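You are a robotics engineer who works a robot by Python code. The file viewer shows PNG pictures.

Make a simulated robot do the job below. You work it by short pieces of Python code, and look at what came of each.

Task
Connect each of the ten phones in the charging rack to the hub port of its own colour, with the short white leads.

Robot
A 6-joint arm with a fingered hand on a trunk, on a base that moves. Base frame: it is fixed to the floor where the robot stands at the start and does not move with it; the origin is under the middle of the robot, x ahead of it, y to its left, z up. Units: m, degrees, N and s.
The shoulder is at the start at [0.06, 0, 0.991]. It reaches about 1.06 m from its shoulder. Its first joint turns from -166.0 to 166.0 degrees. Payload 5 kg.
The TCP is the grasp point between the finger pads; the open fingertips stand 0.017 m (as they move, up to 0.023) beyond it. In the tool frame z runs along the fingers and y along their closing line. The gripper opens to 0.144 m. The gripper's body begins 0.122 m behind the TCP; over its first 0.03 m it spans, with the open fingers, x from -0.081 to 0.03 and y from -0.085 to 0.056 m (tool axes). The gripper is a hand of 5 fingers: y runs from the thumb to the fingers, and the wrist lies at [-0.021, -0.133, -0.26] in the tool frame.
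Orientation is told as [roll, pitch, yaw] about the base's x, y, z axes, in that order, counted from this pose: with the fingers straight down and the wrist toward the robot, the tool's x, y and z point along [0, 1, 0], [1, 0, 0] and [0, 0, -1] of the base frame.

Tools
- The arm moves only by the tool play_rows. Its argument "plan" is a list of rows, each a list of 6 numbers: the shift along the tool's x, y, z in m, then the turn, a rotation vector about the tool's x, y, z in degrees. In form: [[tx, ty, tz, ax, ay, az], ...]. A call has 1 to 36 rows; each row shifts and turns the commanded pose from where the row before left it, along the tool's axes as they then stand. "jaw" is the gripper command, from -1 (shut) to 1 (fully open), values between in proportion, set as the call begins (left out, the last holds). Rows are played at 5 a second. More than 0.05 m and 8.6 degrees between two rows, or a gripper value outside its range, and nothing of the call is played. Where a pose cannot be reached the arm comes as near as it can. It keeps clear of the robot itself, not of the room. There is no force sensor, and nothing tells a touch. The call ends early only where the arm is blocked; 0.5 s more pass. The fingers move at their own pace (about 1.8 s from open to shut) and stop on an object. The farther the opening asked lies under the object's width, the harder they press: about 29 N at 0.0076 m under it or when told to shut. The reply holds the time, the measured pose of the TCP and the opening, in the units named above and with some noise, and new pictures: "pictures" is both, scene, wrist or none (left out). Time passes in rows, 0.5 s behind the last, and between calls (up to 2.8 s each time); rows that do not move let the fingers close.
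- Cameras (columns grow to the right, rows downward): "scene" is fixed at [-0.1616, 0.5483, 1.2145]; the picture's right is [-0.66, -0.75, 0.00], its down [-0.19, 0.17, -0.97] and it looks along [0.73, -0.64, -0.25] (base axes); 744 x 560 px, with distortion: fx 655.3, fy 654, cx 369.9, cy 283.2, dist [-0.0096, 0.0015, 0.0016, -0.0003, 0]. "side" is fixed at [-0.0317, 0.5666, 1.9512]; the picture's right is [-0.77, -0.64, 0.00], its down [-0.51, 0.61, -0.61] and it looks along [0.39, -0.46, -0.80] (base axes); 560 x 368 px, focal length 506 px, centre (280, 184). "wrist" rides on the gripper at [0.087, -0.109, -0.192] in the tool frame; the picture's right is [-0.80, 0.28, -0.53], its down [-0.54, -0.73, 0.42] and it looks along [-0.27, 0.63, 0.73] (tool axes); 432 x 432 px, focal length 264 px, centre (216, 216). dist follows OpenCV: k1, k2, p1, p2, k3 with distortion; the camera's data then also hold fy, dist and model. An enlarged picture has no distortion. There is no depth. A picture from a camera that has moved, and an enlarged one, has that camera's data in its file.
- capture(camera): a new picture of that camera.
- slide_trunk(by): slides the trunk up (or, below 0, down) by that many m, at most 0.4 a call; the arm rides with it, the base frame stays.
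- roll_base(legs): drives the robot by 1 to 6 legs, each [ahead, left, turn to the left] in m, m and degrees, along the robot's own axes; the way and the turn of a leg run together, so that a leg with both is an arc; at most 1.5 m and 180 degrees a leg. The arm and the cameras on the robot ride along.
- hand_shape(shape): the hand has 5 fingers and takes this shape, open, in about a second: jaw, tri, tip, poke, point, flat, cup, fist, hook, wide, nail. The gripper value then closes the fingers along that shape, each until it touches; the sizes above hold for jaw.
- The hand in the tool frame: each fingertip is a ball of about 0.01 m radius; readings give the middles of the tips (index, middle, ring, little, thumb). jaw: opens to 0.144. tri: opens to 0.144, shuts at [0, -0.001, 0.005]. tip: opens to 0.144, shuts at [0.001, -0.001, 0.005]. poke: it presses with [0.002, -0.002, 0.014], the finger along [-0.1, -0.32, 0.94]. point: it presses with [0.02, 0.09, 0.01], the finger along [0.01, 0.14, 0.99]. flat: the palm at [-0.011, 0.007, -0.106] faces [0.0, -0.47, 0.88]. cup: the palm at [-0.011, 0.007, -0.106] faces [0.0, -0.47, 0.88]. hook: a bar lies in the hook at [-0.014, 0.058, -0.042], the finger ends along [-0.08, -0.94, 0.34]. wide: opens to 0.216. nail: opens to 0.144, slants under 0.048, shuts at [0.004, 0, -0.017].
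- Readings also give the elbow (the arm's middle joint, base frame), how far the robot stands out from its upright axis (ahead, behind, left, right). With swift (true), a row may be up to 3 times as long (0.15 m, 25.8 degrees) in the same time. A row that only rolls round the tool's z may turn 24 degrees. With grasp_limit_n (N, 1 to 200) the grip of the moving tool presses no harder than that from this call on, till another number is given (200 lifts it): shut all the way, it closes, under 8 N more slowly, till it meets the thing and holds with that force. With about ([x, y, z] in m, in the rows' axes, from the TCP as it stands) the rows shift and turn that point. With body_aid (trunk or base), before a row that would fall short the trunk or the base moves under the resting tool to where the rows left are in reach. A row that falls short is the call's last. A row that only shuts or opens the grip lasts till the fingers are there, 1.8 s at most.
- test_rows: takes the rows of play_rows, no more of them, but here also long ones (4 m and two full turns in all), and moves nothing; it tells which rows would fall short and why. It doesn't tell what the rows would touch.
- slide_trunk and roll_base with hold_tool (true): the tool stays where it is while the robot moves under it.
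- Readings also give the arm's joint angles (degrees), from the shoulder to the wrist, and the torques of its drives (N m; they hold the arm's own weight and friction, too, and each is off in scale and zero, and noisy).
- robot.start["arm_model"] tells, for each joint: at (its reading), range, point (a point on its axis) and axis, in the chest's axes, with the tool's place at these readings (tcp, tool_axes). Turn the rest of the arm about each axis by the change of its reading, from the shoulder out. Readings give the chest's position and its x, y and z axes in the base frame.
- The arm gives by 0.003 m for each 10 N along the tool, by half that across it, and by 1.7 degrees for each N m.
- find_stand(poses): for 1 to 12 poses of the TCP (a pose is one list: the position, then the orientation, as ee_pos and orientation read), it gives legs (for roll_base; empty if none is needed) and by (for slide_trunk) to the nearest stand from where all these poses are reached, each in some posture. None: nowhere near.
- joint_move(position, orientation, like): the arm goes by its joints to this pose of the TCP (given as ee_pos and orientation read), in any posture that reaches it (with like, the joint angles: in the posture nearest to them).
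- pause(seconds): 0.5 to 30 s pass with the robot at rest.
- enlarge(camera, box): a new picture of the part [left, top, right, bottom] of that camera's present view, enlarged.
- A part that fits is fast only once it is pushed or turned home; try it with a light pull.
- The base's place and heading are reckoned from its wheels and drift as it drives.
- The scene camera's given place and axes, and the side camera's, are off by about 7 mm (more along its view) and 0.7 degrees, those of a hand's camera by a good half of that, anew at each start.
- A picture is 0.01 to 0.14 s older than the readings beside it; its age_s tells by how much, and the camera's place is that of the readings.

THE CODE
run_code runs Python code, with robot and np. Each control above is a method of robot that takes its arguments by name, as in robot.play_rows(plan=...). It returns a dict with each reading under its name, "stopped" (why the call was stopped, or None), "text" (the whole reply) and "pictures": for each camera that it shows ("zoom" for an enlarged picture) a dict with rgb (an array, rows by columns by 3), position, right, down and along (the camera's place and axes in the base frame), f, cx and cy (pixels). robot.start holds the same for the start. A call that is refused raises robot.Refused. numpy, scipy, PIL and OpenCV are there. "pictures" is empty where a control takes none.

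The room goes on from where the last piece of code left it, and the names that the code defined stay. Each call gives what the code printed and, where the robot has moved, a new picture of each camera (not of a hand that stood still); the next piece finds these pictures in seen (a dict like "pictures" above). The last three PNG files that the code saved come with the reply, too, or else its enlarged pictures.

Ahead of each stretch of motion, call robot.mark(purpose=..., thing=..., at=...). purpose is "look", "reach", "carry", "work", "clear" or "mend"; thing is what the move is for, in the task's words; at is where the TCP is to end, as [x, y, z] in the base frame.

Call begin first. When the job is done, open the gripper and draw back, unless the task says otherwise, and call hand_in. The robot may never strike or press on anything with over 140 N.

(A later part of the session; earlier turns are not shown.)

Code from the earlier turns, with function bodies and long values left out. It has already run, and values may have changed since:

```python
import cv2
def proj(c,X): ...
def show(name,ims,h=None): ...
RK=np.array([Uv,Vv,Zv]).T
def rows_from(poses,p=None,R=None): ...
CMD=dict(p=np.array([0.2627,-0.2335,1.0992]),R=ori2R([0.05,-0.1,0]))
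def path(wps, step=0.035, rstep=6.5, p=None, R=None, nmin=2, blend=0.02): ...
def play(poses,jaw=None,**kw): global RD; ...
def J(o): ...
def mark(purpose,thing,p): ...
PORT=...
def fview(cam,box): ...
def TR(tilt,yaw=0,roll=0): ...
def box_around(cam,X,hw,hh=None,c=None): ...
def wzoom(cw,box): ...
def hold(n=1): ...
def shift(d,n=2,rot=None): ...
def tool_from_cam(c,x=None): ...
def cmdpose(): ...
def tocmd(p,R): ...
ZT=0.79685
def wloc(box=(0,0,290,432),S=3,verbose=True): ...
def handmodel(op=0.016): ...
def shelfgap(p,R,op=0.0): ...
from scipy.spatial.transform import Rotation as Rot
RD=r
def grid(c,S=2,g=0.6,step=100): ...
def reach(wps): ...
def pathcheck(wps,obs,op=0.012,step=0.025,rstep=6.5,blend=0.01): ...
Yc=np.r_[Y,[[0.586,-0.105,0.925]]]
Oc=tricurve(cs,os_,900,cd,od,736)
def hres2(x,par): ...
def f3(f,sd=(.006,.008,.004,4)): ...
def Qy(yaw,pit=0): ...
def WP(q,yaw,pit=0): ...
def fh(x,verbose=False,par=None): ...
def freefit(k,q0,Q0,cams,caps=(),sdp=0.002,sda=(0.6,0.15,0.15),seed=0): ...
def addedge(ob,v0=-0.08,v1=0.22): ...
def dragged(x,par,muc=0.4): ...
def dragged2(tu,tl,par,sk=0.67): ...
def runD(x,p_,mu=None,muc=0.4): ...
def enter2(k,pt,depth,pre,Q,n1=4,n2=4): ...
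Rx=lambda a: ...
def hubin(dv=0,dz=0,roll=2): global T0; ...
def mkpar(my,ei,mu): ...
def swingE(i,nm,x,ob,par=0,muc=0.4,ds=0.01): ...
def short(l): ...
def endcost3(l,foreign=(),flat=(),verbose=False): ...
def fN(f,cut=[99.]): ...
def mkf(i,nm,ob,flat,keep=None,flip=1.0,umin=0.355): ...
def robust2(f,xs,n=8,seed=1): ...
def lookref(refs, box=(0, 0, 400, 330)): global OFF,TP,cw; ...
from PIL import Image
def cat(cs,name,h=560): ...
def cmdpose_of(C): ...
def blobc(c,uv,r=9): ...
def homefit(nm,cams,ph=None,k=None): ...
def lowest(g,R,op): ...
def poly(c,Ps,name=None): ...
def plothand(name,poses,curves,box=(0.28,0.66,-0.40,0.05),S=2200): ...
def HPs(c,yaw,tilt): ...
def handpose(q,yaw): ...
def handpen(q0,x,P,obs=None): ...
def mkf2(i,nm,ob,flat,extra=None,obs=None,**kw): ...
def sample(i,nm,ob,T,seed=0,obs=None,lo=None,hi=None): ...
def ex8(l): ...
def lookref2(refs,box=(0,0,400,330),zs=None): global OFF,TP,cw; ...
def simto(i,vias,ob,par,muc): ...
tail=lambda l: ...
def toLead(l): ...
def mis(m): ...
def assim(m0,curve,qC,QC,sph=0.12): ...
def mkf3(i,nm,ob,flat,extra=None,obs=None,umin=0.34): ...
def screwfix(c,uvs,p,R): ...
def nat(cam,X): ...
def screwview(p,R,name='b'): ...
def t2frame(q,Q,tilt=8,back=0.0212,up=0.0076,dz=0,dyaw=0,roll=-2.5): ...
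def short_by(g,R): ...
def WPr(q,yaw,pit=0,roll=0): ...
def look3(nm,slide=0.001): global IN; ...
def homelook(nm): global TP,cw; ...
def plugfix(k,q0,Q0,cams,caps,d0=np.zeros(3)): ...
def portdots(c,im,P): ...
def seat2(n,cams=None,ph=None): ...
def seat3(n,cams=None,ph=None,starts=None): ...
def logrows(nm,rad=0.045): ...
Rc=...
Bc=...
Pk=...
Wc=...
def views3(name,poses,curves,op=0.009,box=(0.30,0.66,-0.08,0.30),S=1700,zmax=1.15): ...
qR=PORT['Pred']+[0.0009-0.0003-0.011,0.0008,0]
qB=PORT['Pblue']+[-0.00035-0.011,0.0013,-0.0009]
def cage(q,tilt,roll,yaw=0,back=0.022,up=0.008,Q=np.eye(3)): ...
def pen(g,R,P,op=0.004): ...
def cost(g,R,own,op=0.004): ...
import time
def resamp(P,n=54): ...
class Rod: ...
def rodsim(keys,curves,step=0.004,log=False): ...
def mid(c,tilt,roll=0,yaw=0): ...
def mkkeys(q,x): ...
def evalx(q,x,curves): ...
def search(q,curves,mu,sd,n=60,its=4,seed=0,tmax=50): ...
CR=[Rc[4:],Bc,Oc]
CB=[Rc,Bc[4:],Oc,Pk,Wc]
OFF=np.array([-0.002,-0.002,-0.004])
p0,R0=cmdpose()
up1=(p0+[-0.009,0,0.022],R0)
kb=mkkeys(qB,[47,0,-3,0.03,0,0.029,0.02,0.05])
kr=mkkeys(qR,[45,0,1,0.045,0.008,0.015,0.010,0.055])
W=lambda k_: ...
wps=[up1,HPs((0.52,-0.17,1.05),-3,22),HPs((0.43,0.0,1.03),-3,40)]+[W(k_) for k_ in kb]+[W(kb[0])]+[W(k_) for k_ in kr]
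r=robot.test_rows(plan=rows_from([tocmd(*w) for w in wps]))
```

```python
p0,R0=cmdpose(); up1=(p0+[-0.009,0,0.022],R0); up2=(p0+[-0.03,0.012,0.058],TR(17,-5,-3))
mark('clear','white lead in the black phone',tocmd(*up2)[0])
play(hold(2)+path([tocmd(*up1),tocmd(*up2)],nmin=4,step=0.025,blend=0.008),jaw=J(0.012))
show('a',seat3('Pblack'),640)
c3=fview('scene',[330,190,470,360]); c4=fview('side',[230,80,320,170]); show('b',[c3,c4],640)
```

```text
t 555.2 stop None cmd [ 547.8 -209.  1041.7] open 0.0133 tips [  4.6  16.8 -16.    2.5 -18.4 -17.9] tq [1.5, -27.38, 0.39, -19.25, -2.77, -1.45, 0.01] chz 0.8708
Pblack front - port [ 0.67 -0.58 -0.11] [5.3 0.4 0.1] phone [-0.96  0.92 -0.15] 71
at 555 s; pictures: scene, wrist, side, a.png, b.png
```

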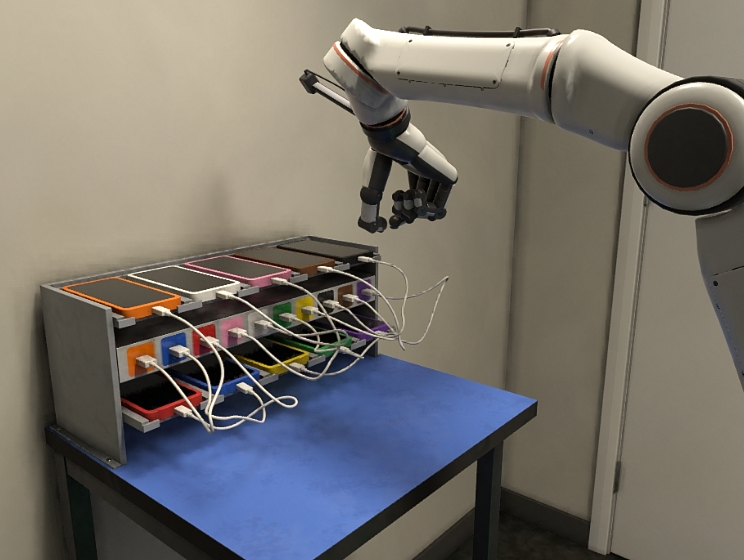

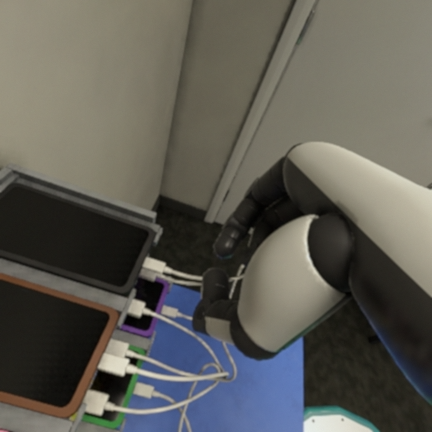

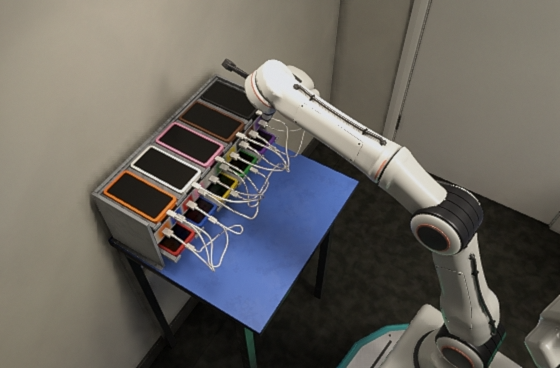

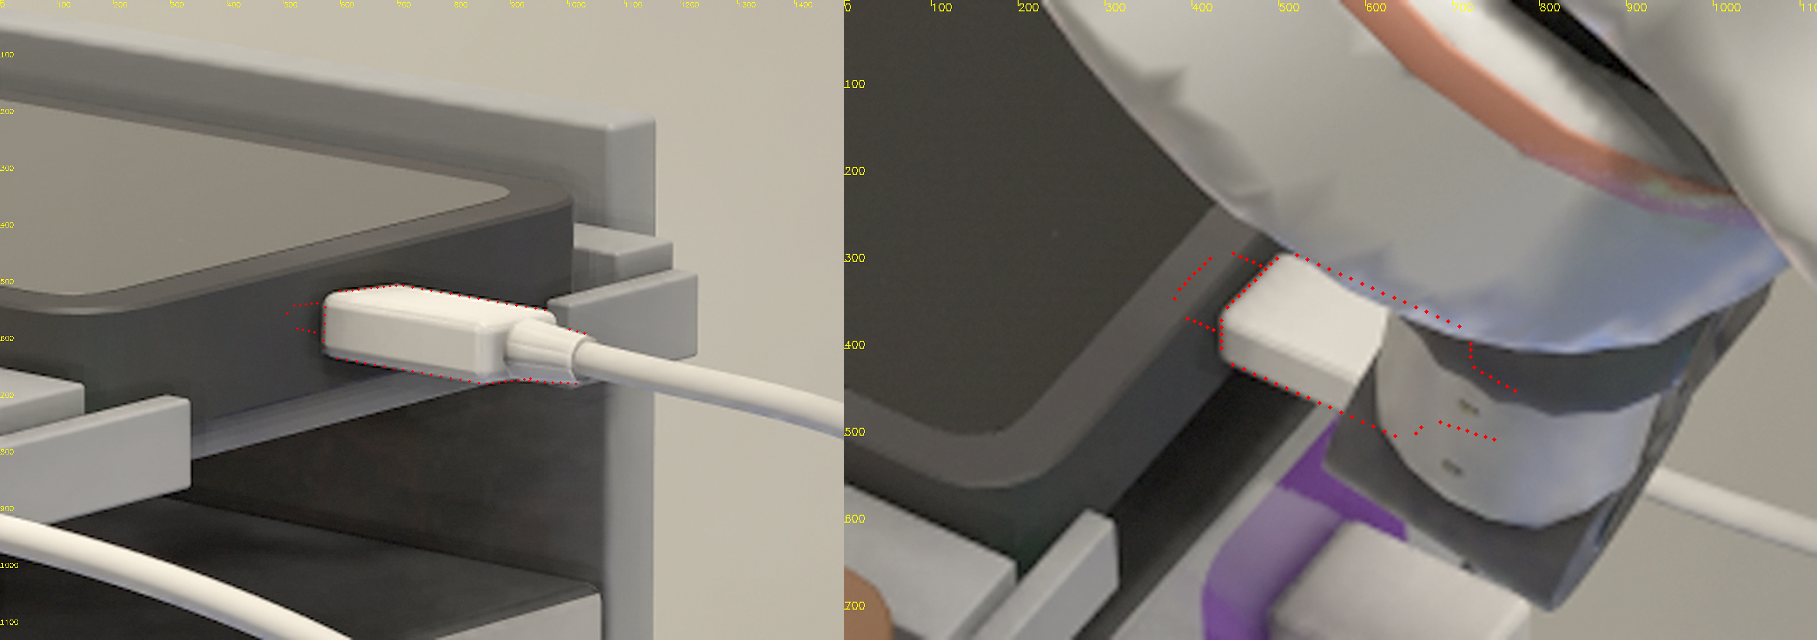

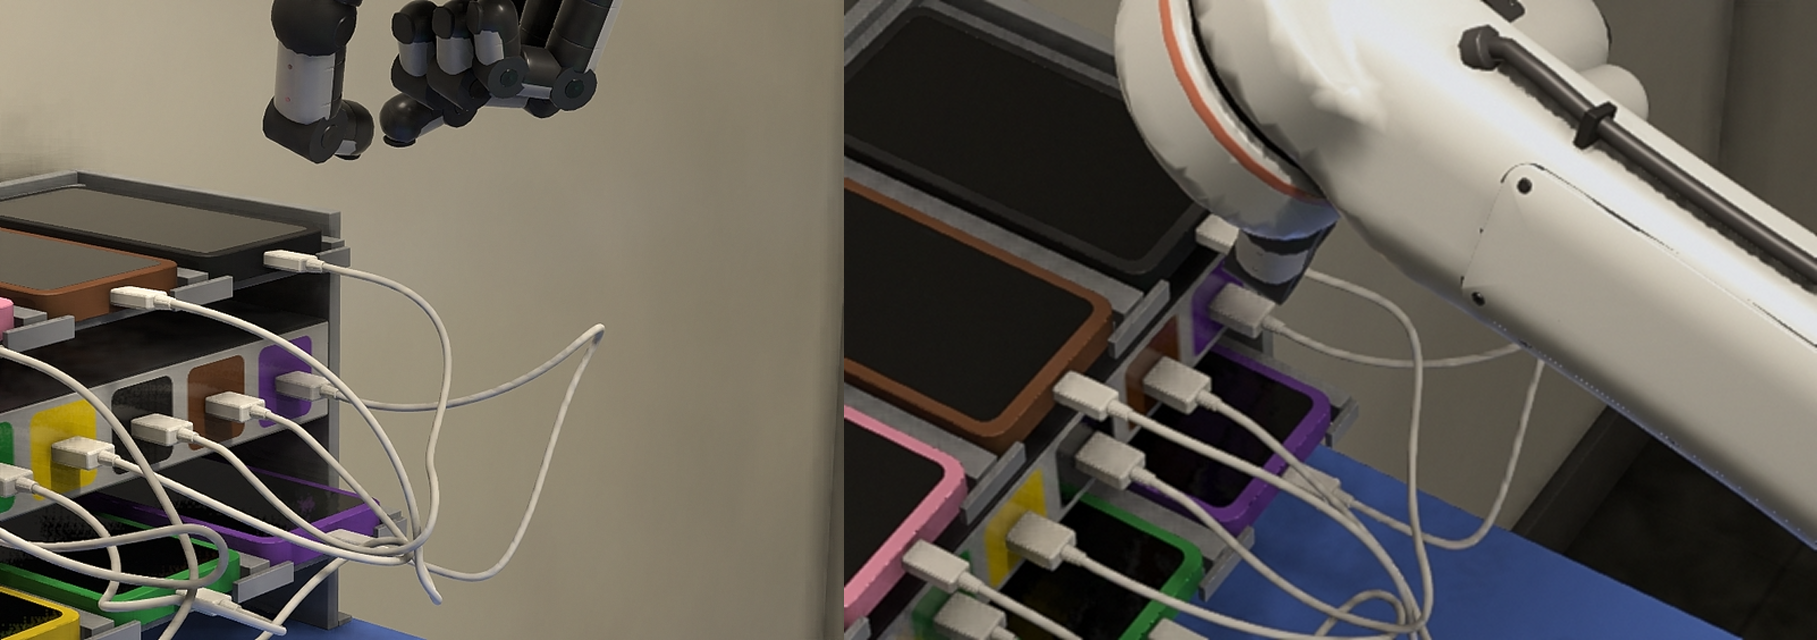

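```python
cw=wloc(); TP=tool_from_cam(cw); print('tool-cmd',np.round((TP[0]-cmdpose()[0])*1e3,2))
tips=np.array(RD['fingertips']); ti=TP[0]+TP[1]@tips[0]; tt=TP[0]+TP[1]@tips[4]
cf=fview('scene',box_around('scene',(ti+tt)/2,24)); im=grid(cf,2,0.45)
def draw(im,c,X,col,r=3,S=2):
    for uv in proj(c,np.atleast_2d(X)): cv2.circle(im,(int(uv[0]*S+S/2),int(uv[1]*S+S/2)),r,col,-1)
for t_ in (ti,tt):
    draw(im,cf,t_,(255,0,0),5)
    draw(im,cf,[t_+TP[1]@np.array([x,0,0.011]) for x in np.arange(-0.008,0.0081,0.002)],(0,255,0))
    draw(im,cf,[t_+TP[1]@np.array([0,y,0.011]) for y in np.arange(-0.008,0.0081,0.002)],(0,255,255))
Image.fromarray(im).save('a.png')
kb=mkkeys(qB,[47,0,-2,0.028,0,0.024,0.015,0.055])
OFF=np.array([-0.002,-0.002,-0.004])
wB=[HPs((0.50,-0.11,1.045),-4,27),HPs((0.425,0.03,0.99),-2,43),W(kb[0])]
pp=pathcheck(wB+[W(kb[1])],dict(pink=Pk,white=Wc,red=Rc,blue=Bc,orange=Oc,yellow=Yc),op=0.028,step=0.035,blend=0.025)
```

```text
loc inliers 61 d [-0.7  8.9 -3.9]
tool-cmd [-5.01  3.18 -6.94]
[ 534 -197 1033] -4 pink thu 112 | white thu 157 | red thu 245 | blue thu 262 | orange thu 279 | yellow thu 126 rack 80.8 cam [ 566  -79 1241]
[ 525 -174 1031] -4 pink thu 94 | white thu 137 | red thu 227 | blue thu 245 | orange thu 256 | yellow thu 120 rack 88.1 cam [ 547  -55 1239]
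[ 513 -145 1028] -3 pink thu 78 | white thu 114 | red thu 206 | blue thu 226 | orange thu 229 | yellow thu 115 rack 97.9 cam [ 524  -26 1237]
[ 499 -112 1023] -3 pink thu 69 | white thu 92 | red thu 184 | blue thu 206 | orange thu 199 | yellow thu 116 rack 108.6 cam [ 497    7 1232]
[ 482  -78 1012] -2 pink thu 62 | white thu 72 | red thu 162 | blue thu 185 | orange thu 167 | yellow ind 111 rack 121.0 cam [ 465   42 1220]
[465 -43 998] -1 pink thu 68 | white thu 56 | red thu 145 | blue thu 166 | orange thu 138 | yellow ind 116 rack 135.4 cam [ 431   78 1204]
[447  -7 984] -1 pink ind 70 | white ind 51 | red thu 132 | blue thu 141 | orange thu 115 | yellow ind 134 rack 152.3 cam [ 397  114 1187]
[433  26 967] 0 pink ind 71 | white ind 50 | red thu 119 | blue thu 114 | orange thu 99 | yellow ind 148 rack 167.4 cam [ 369  147 1165]
[433  50 937] 0 pink ind 52 | white ind 51 | red thu 96 | blue thu 80 | orange thu 82 | yellow ind 139 rack 156.8 cam [ 361  171 1132]
[441  65 910] 0 pink ind 39 | white ind 52 | red ind 70 | blue thu 50 | orange thu 63 | yellow ind 128 rack 137.4 cam [ 363  186 1103]
[462  64 894] 0 pink ind 17 | white ind 36 | red ind 44 | blue thu 29 | orange thu 42 | yellow ind 106 rack 111.4 cam [ 384  185 1087]
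[485  59 883] 0 pink ind -1 | white ind 18 | red ind 25 | blue thu 14 | orange thu 28 | yellow ind 84 rack 87.0 cam [ 406  180 1076]
[500  56 876] 0 pink ind -7 | white ind 5 | red thu 15 | blue thu 7 | orange thu 22 | yellow ind 70 rack 70.2 cam [ 422  177 1069]
at 555 s; pictures: a.png
```

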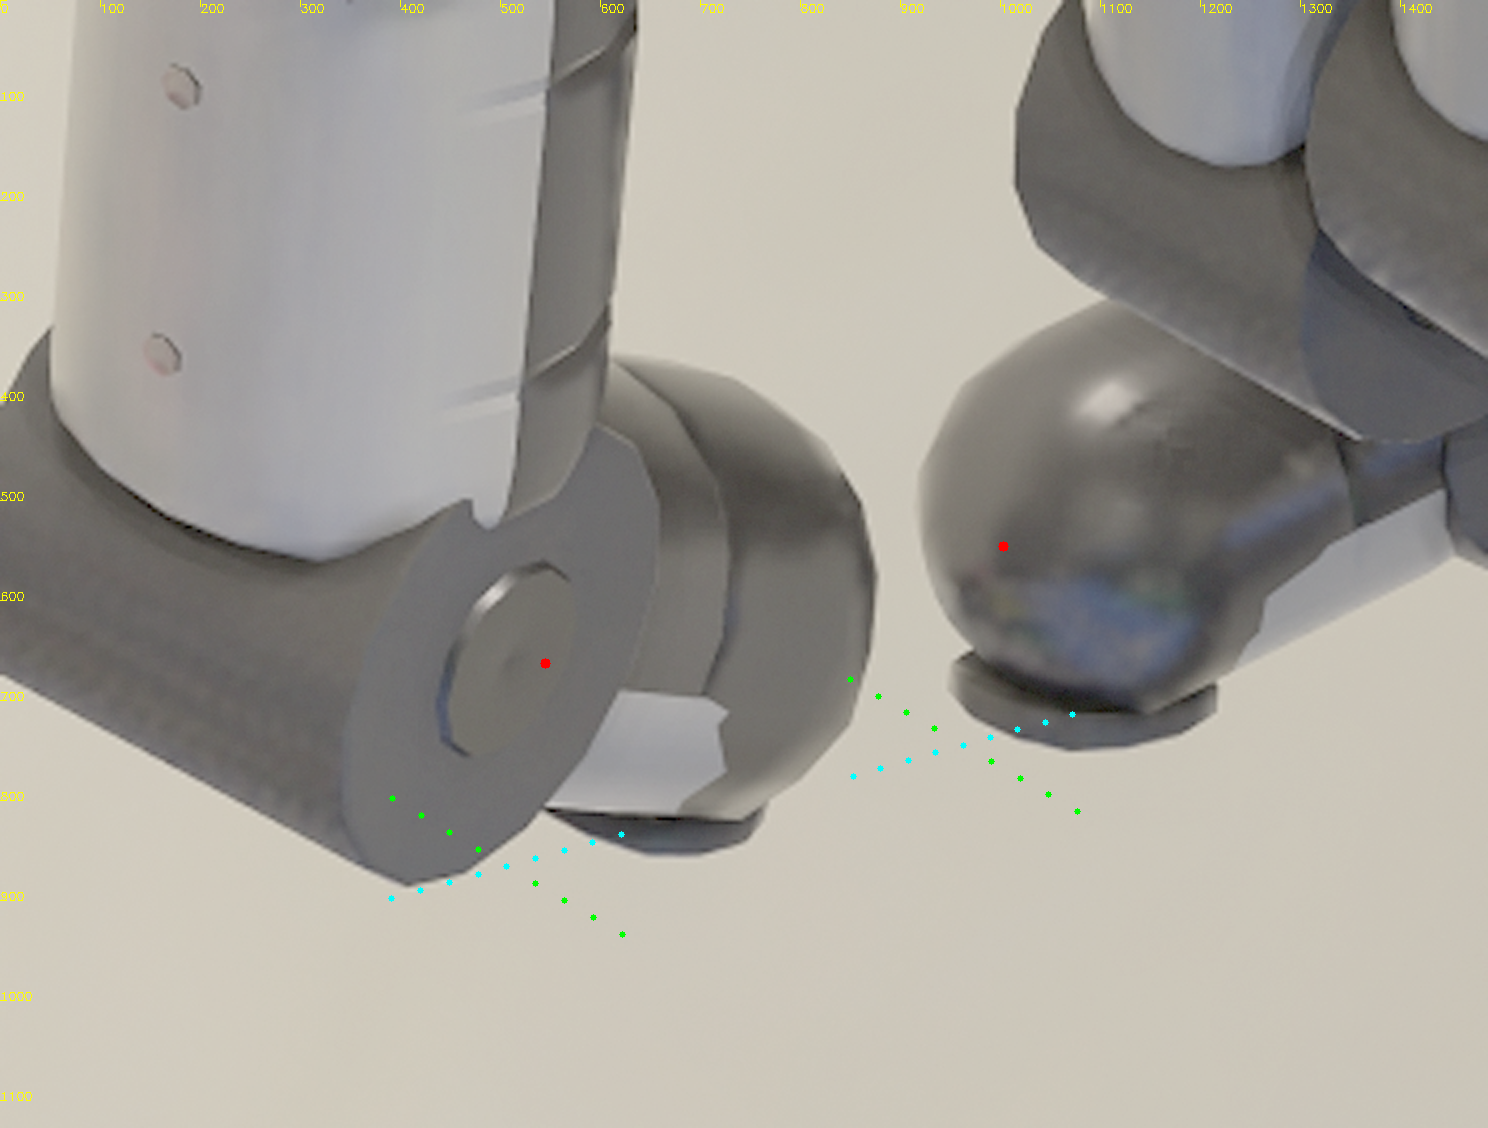

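```python
cB=qB+[-0.0235,0.0008,0.0025]
kB0=mid(cB+[-0.105,0.012,0.058],47,0,-2); kB1=mid(cB+[-0.066,0.004,0.034],47,0,-2)
wB=[HPs((0.50,-0.11,1.045),-4,27),HPs((0.43,0.03,0.985),-2,43),W(kB0),W(kB1)]
print(reach(wB))
mark('reach','white lead\'s plug in the blue phone (to press it home)',tocmd(*wB[-1])[0])
play(path([tocmd(*w) for w in wB],step=0.038,blend=0.03),jaw=J(0.028))
print(RD['joint angles'])
cw=wloc((0,0,432,432)); TP=tool_from_cam(cw); print('tool-cmd',np.round((TP[0]-cmdpose()[0])*1e3,2))
show('a',[cw],900)
```

```text
ok
t 558.6 stop None cmd [484.9  65.  891.1] open 0.0247 tips [  2.9  23.7 -16.2   3.4 -26.  -17.5] tq [0.99, -18.51, 0.72, -16.43, -2.75, 0.01, -0.21] chz 0.8715
[-35.5, 1.9, 0.0, 119.1, -88.8, 74.9, 150.1]
loc inliers 208 d [0.6 1.  1.3]
tool-cmd [-4.34 -1.14 -4.48]
at 559 s; pictures: scene, wrist, side, a.png
```

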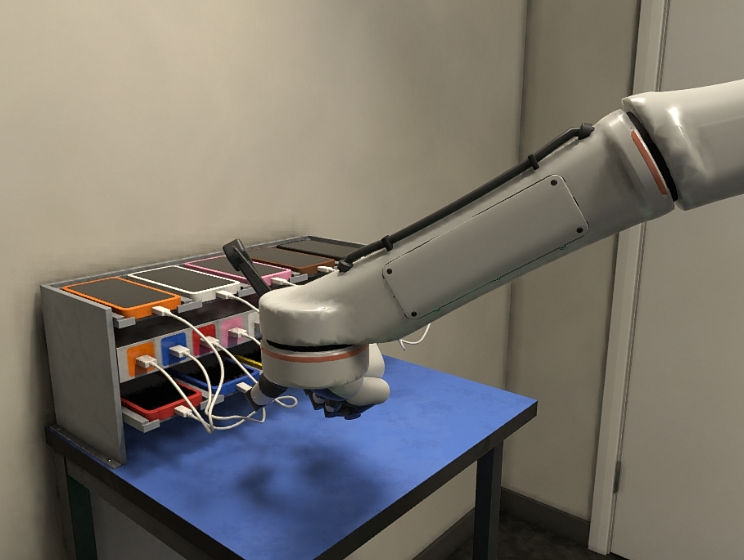

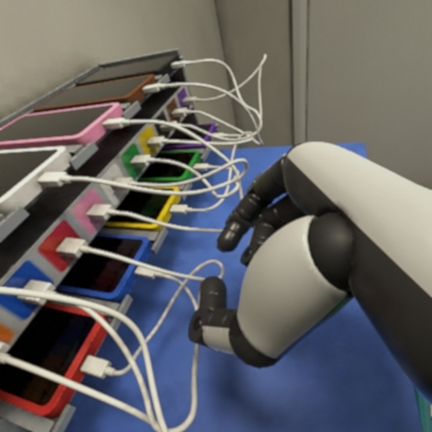

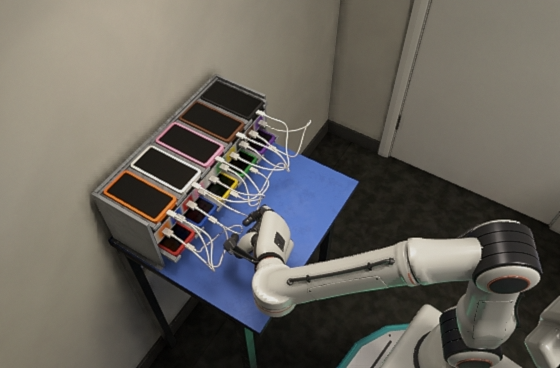

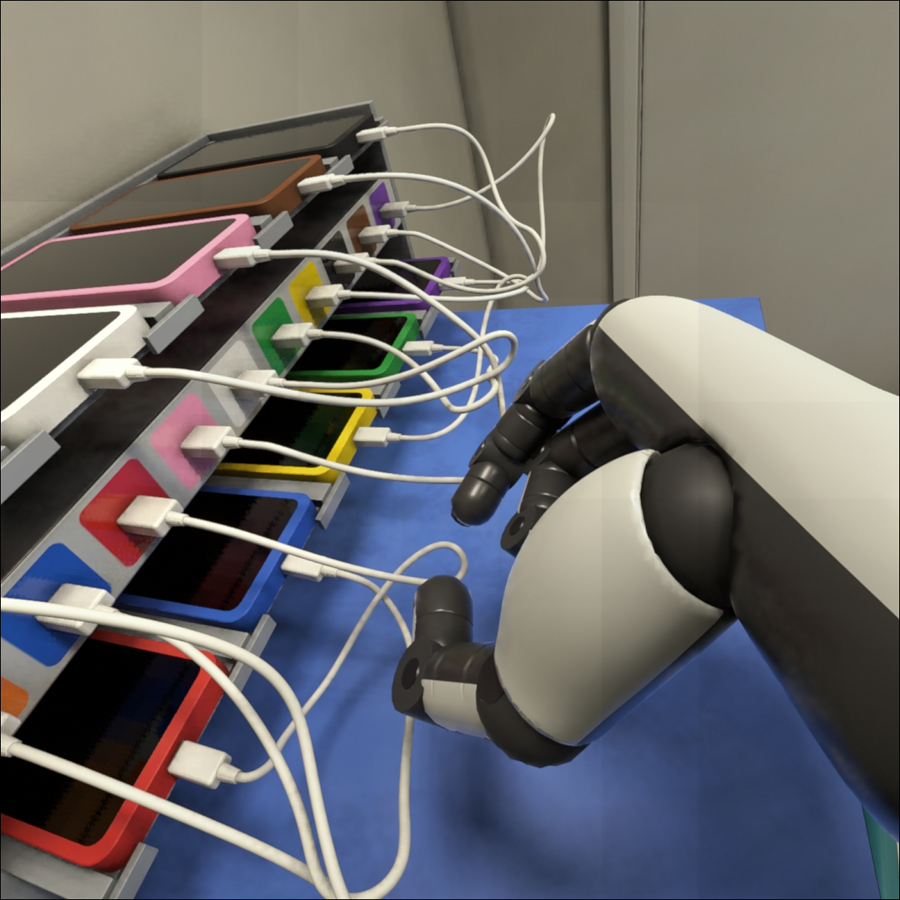

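```python
OFF=TP[0]-cmdpose()[0]
show('a',[wzoom(cw,box_around('wrist',PORT['Pblue']-[0.012,0,0],22)),wzoom(cw,box_around('wrist',PORT['Pred']-[0.012,0,0],26)),wzoom(cw,box_around('wrist',PORT['Pyellow']-[0.012,0,0],20))],620)
tips=np.array(RD['fingertips']); ti=TP[0]+TP[1]@tips[0]; tt=TP[0]+TP[1]@tips[4]
ims=[]
for cf in (fview('scene',box_around('scene',(ti+tt)/2+[0.02,0,-0.01],55)),fview('side',box_around('side',(ti+tt)/2+[0.02,0,-0.01],36))):
    im=grid(cf,2,0.6)
    for t_,r_ in ((ti,0.010),(tt,0.011)):
        uv=proj(cf,t_); rr=r_*cf['f']/((t_-cf['p'])@cf['R'][2]); cv2.circle(im,(int(uv[0]*2+1),int(uv[1]*2+1)),int(rr*2),(255,0,0),1)
    ims.append(im)
show('b',ims,680)
print(np.round(Rot.from_matrix(TP[1]@cmdpose()[1].T).as_rotvec()*57.3,2))
```

```text
[0.15 0.04 0.23]
at 559 s; pictures: a.png, b.png
```

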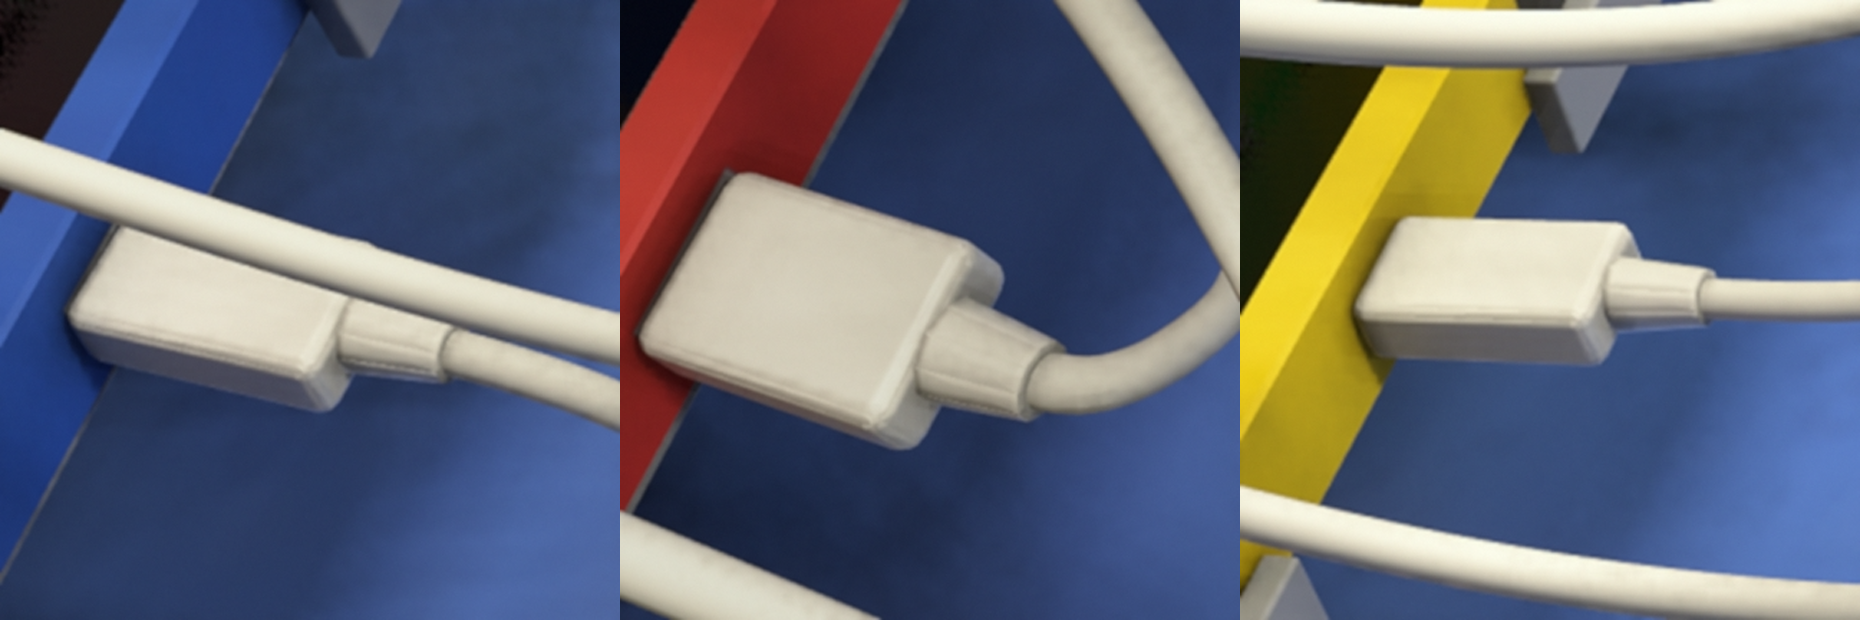

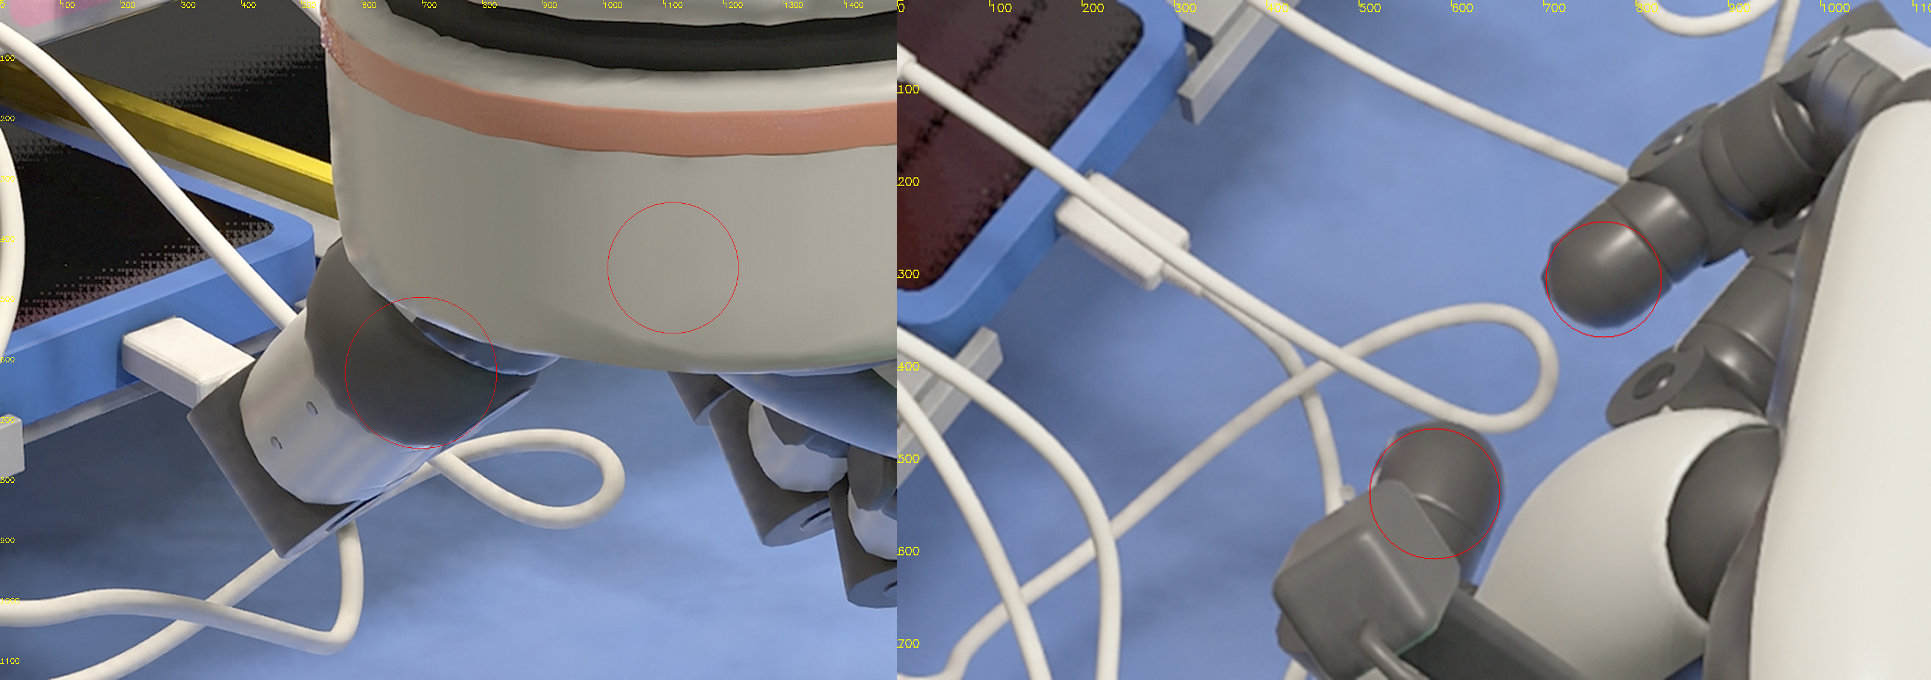

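```python
kB2=mid(cB+[-0.03,0.001,0.016],47,0,-1); kB3=mid(cB+[-0.001,0,0.0005],47,0,0)
mark('reach','white lead\'s plug in the blue phone (to press it home)',tocmd(*W(kB3))[0])
play(path([tocmd(*W(kB2)),tocmd(*W(kB3))],step=0.015,blend=0.01))
def fingers(q,hw=50):
    global cw,TP,OFF
    cw=wloc((0,0,432,432)); TP=tool_from_cam(cw); print('tool-cmd',np.round((TP[0]-cmdpose()[0])*1e3,2))
    tips=np.array(RD['fingertips']); ti=TP[0]+TP[1]@tips[0]; tt=TP[0]+TP[1]@tips[4]; print('index',np.round((ti-q)*1e3,1),'thumb',np.round((tt-q)*1e3,1),'mid',np.round(((ti+tt)/2-q)*1e3,1))
    ims=[]; c0=q-[0.015,0,0]
    for cf in (wzoom(cw,box_around('wrist',c0,hw)),fview('side',box_around('side',c0,hw*0.5))):
        im=grid(cf,2,0.7)
        for t_,r_ in ((ti,0.010),(tt,0.011)):
            uv=proj(cf,t_); rr=r_*cf['f']/((t_-cf['p'])@cf['R'][2]); cv2.circle(im,(int(uv[0]*2+1),int(uv[1]*2+1)),int(rr*2),(255,0,0),1)
        ims.append(im)
    show('a',ims,760); show('b',[cw,fview('scene',box_around('scene',c0,70))],760)
fingers(qB)
```

```text
t 560.3 stop None cmd [552.2  60.4 858.1] open 0.0268 tips [  2.9  23.7 -16.2   3.4 -26.  -17.5] tq [0.75, -21.57, 0.03, -16.7, -2.79, 0.14, -0.05] chz 0.8715
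loc inliers 181 d [-1.  -1.2  0.7]
tool-cmd [-4.37 -2.3  -3.98]
index [-24.6 -24.7   3.2] thumb [-25.3  25.    2.6] mid [-24.9   0.2   2.9]
at 560 s; pictures: scene, wrist, side, a.png, b.png
```

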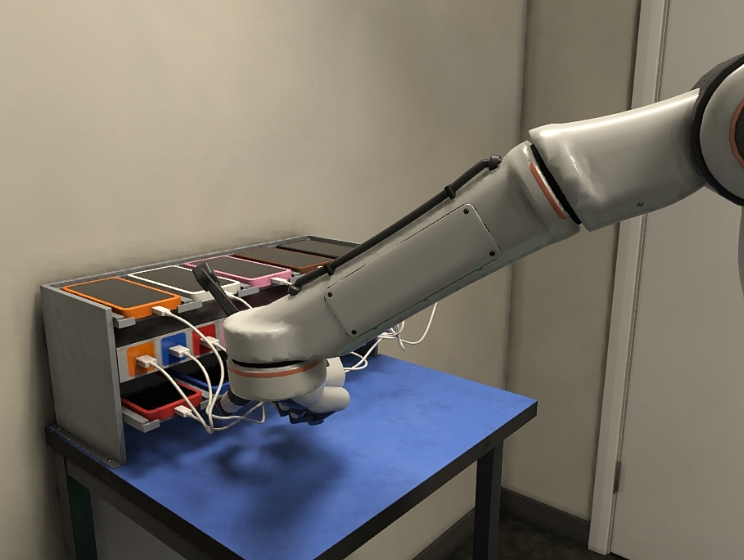

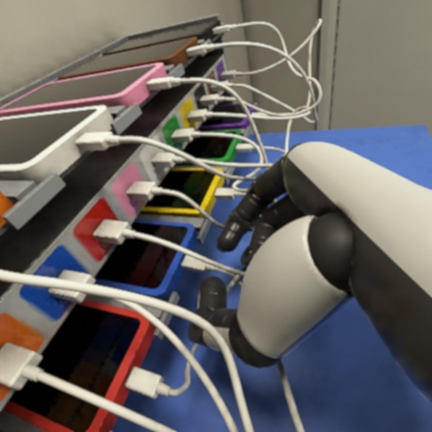

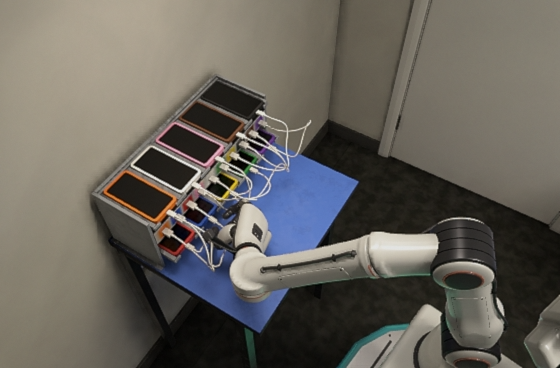

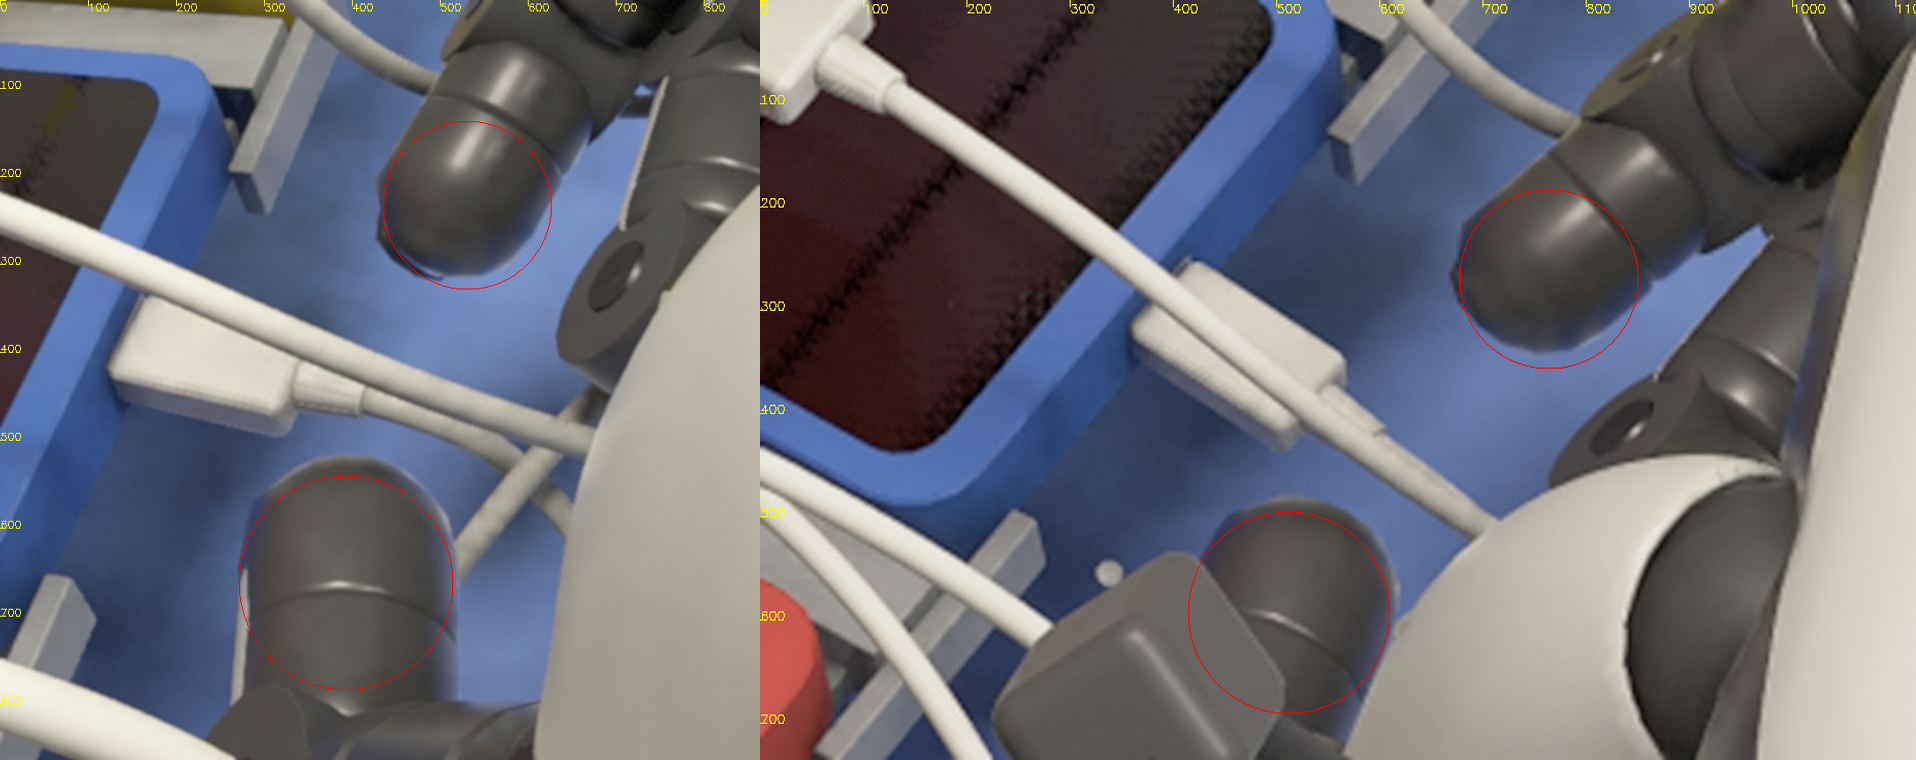

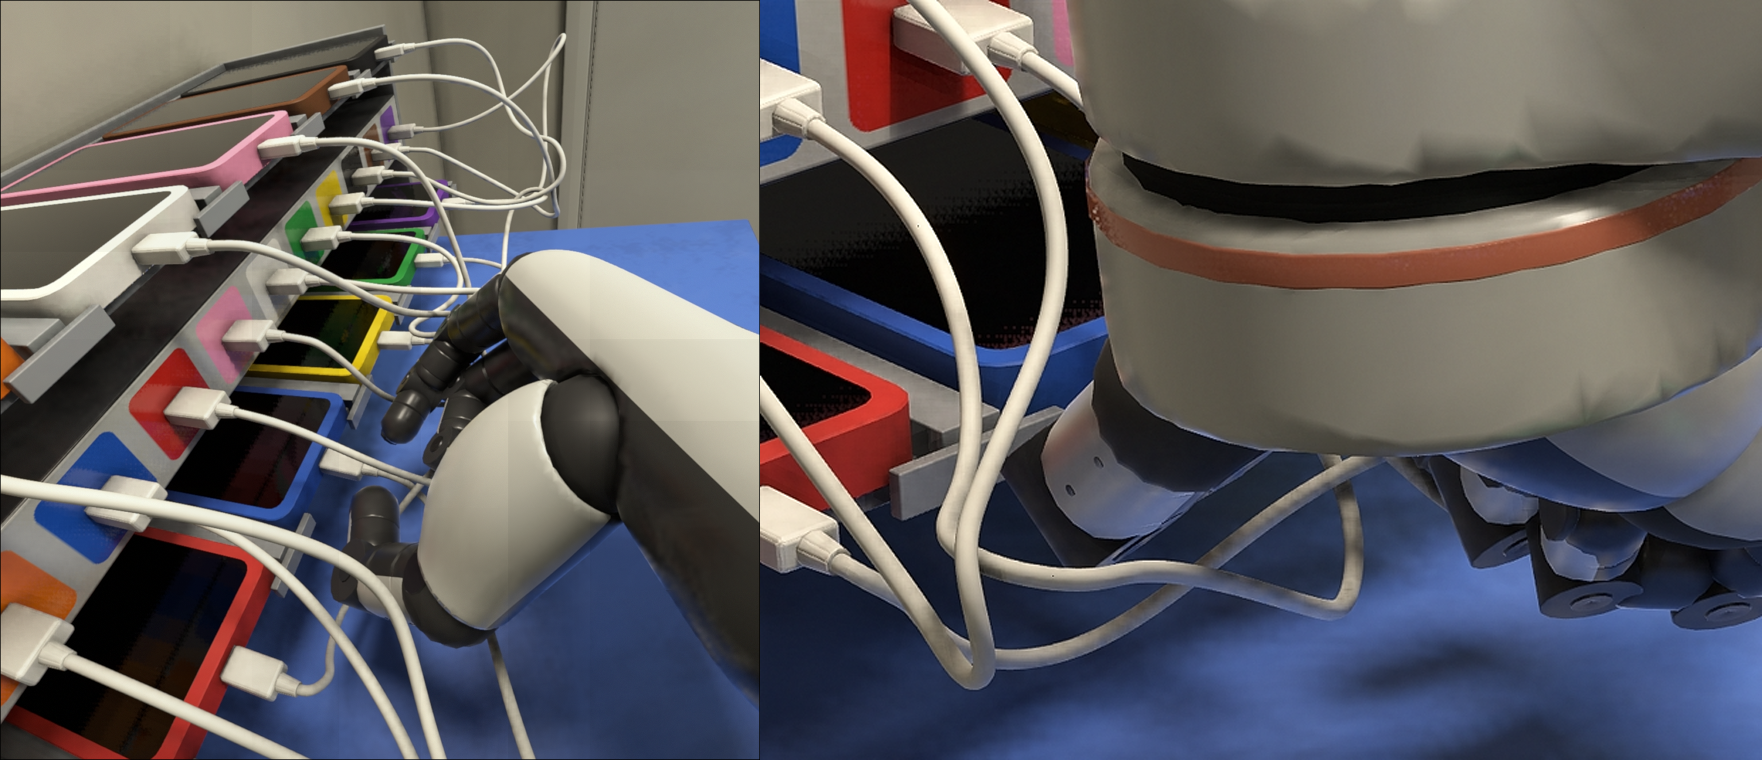

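```python
k='C'
mark('work','white lead\'s plug in the blue phone (press home)',tocmd(cmdpose()[0]+[0.009,0.0007,0],cmdpose()[1])[0])
play(shift([0.0008,0.0007,0],2)+[(CMD['p']+RK@np.array([0.0008,0.0007,0]),CMD['R'].copy())]*2,jaw=-1,grasp_limit_n=10)
T0=np.array(RD['joint torques'])
fingers(qB,36)
```

```text
t 562.6 stop None cmd [553.   61.1 858.1] open 0.0 tips [  5.1   8.3 -13.8   3.8 -12.4 -17.7] tq [-1.34, -22.12, -0.11, -18.64, -3.1, -0.86, -0.22] chz 0.8715
loc inliers 173 d [ 0.8 -0.  -0.1]
tool-cmd [-5.21 -3.28 -4.02]
index [-21.4  -9.6   2.5] thumb [-25.1  11.2   3.4] mid [-23.3   0.8   3. ]
at 563 s; pictures: scene, wrist, side, a.png, b.png
```

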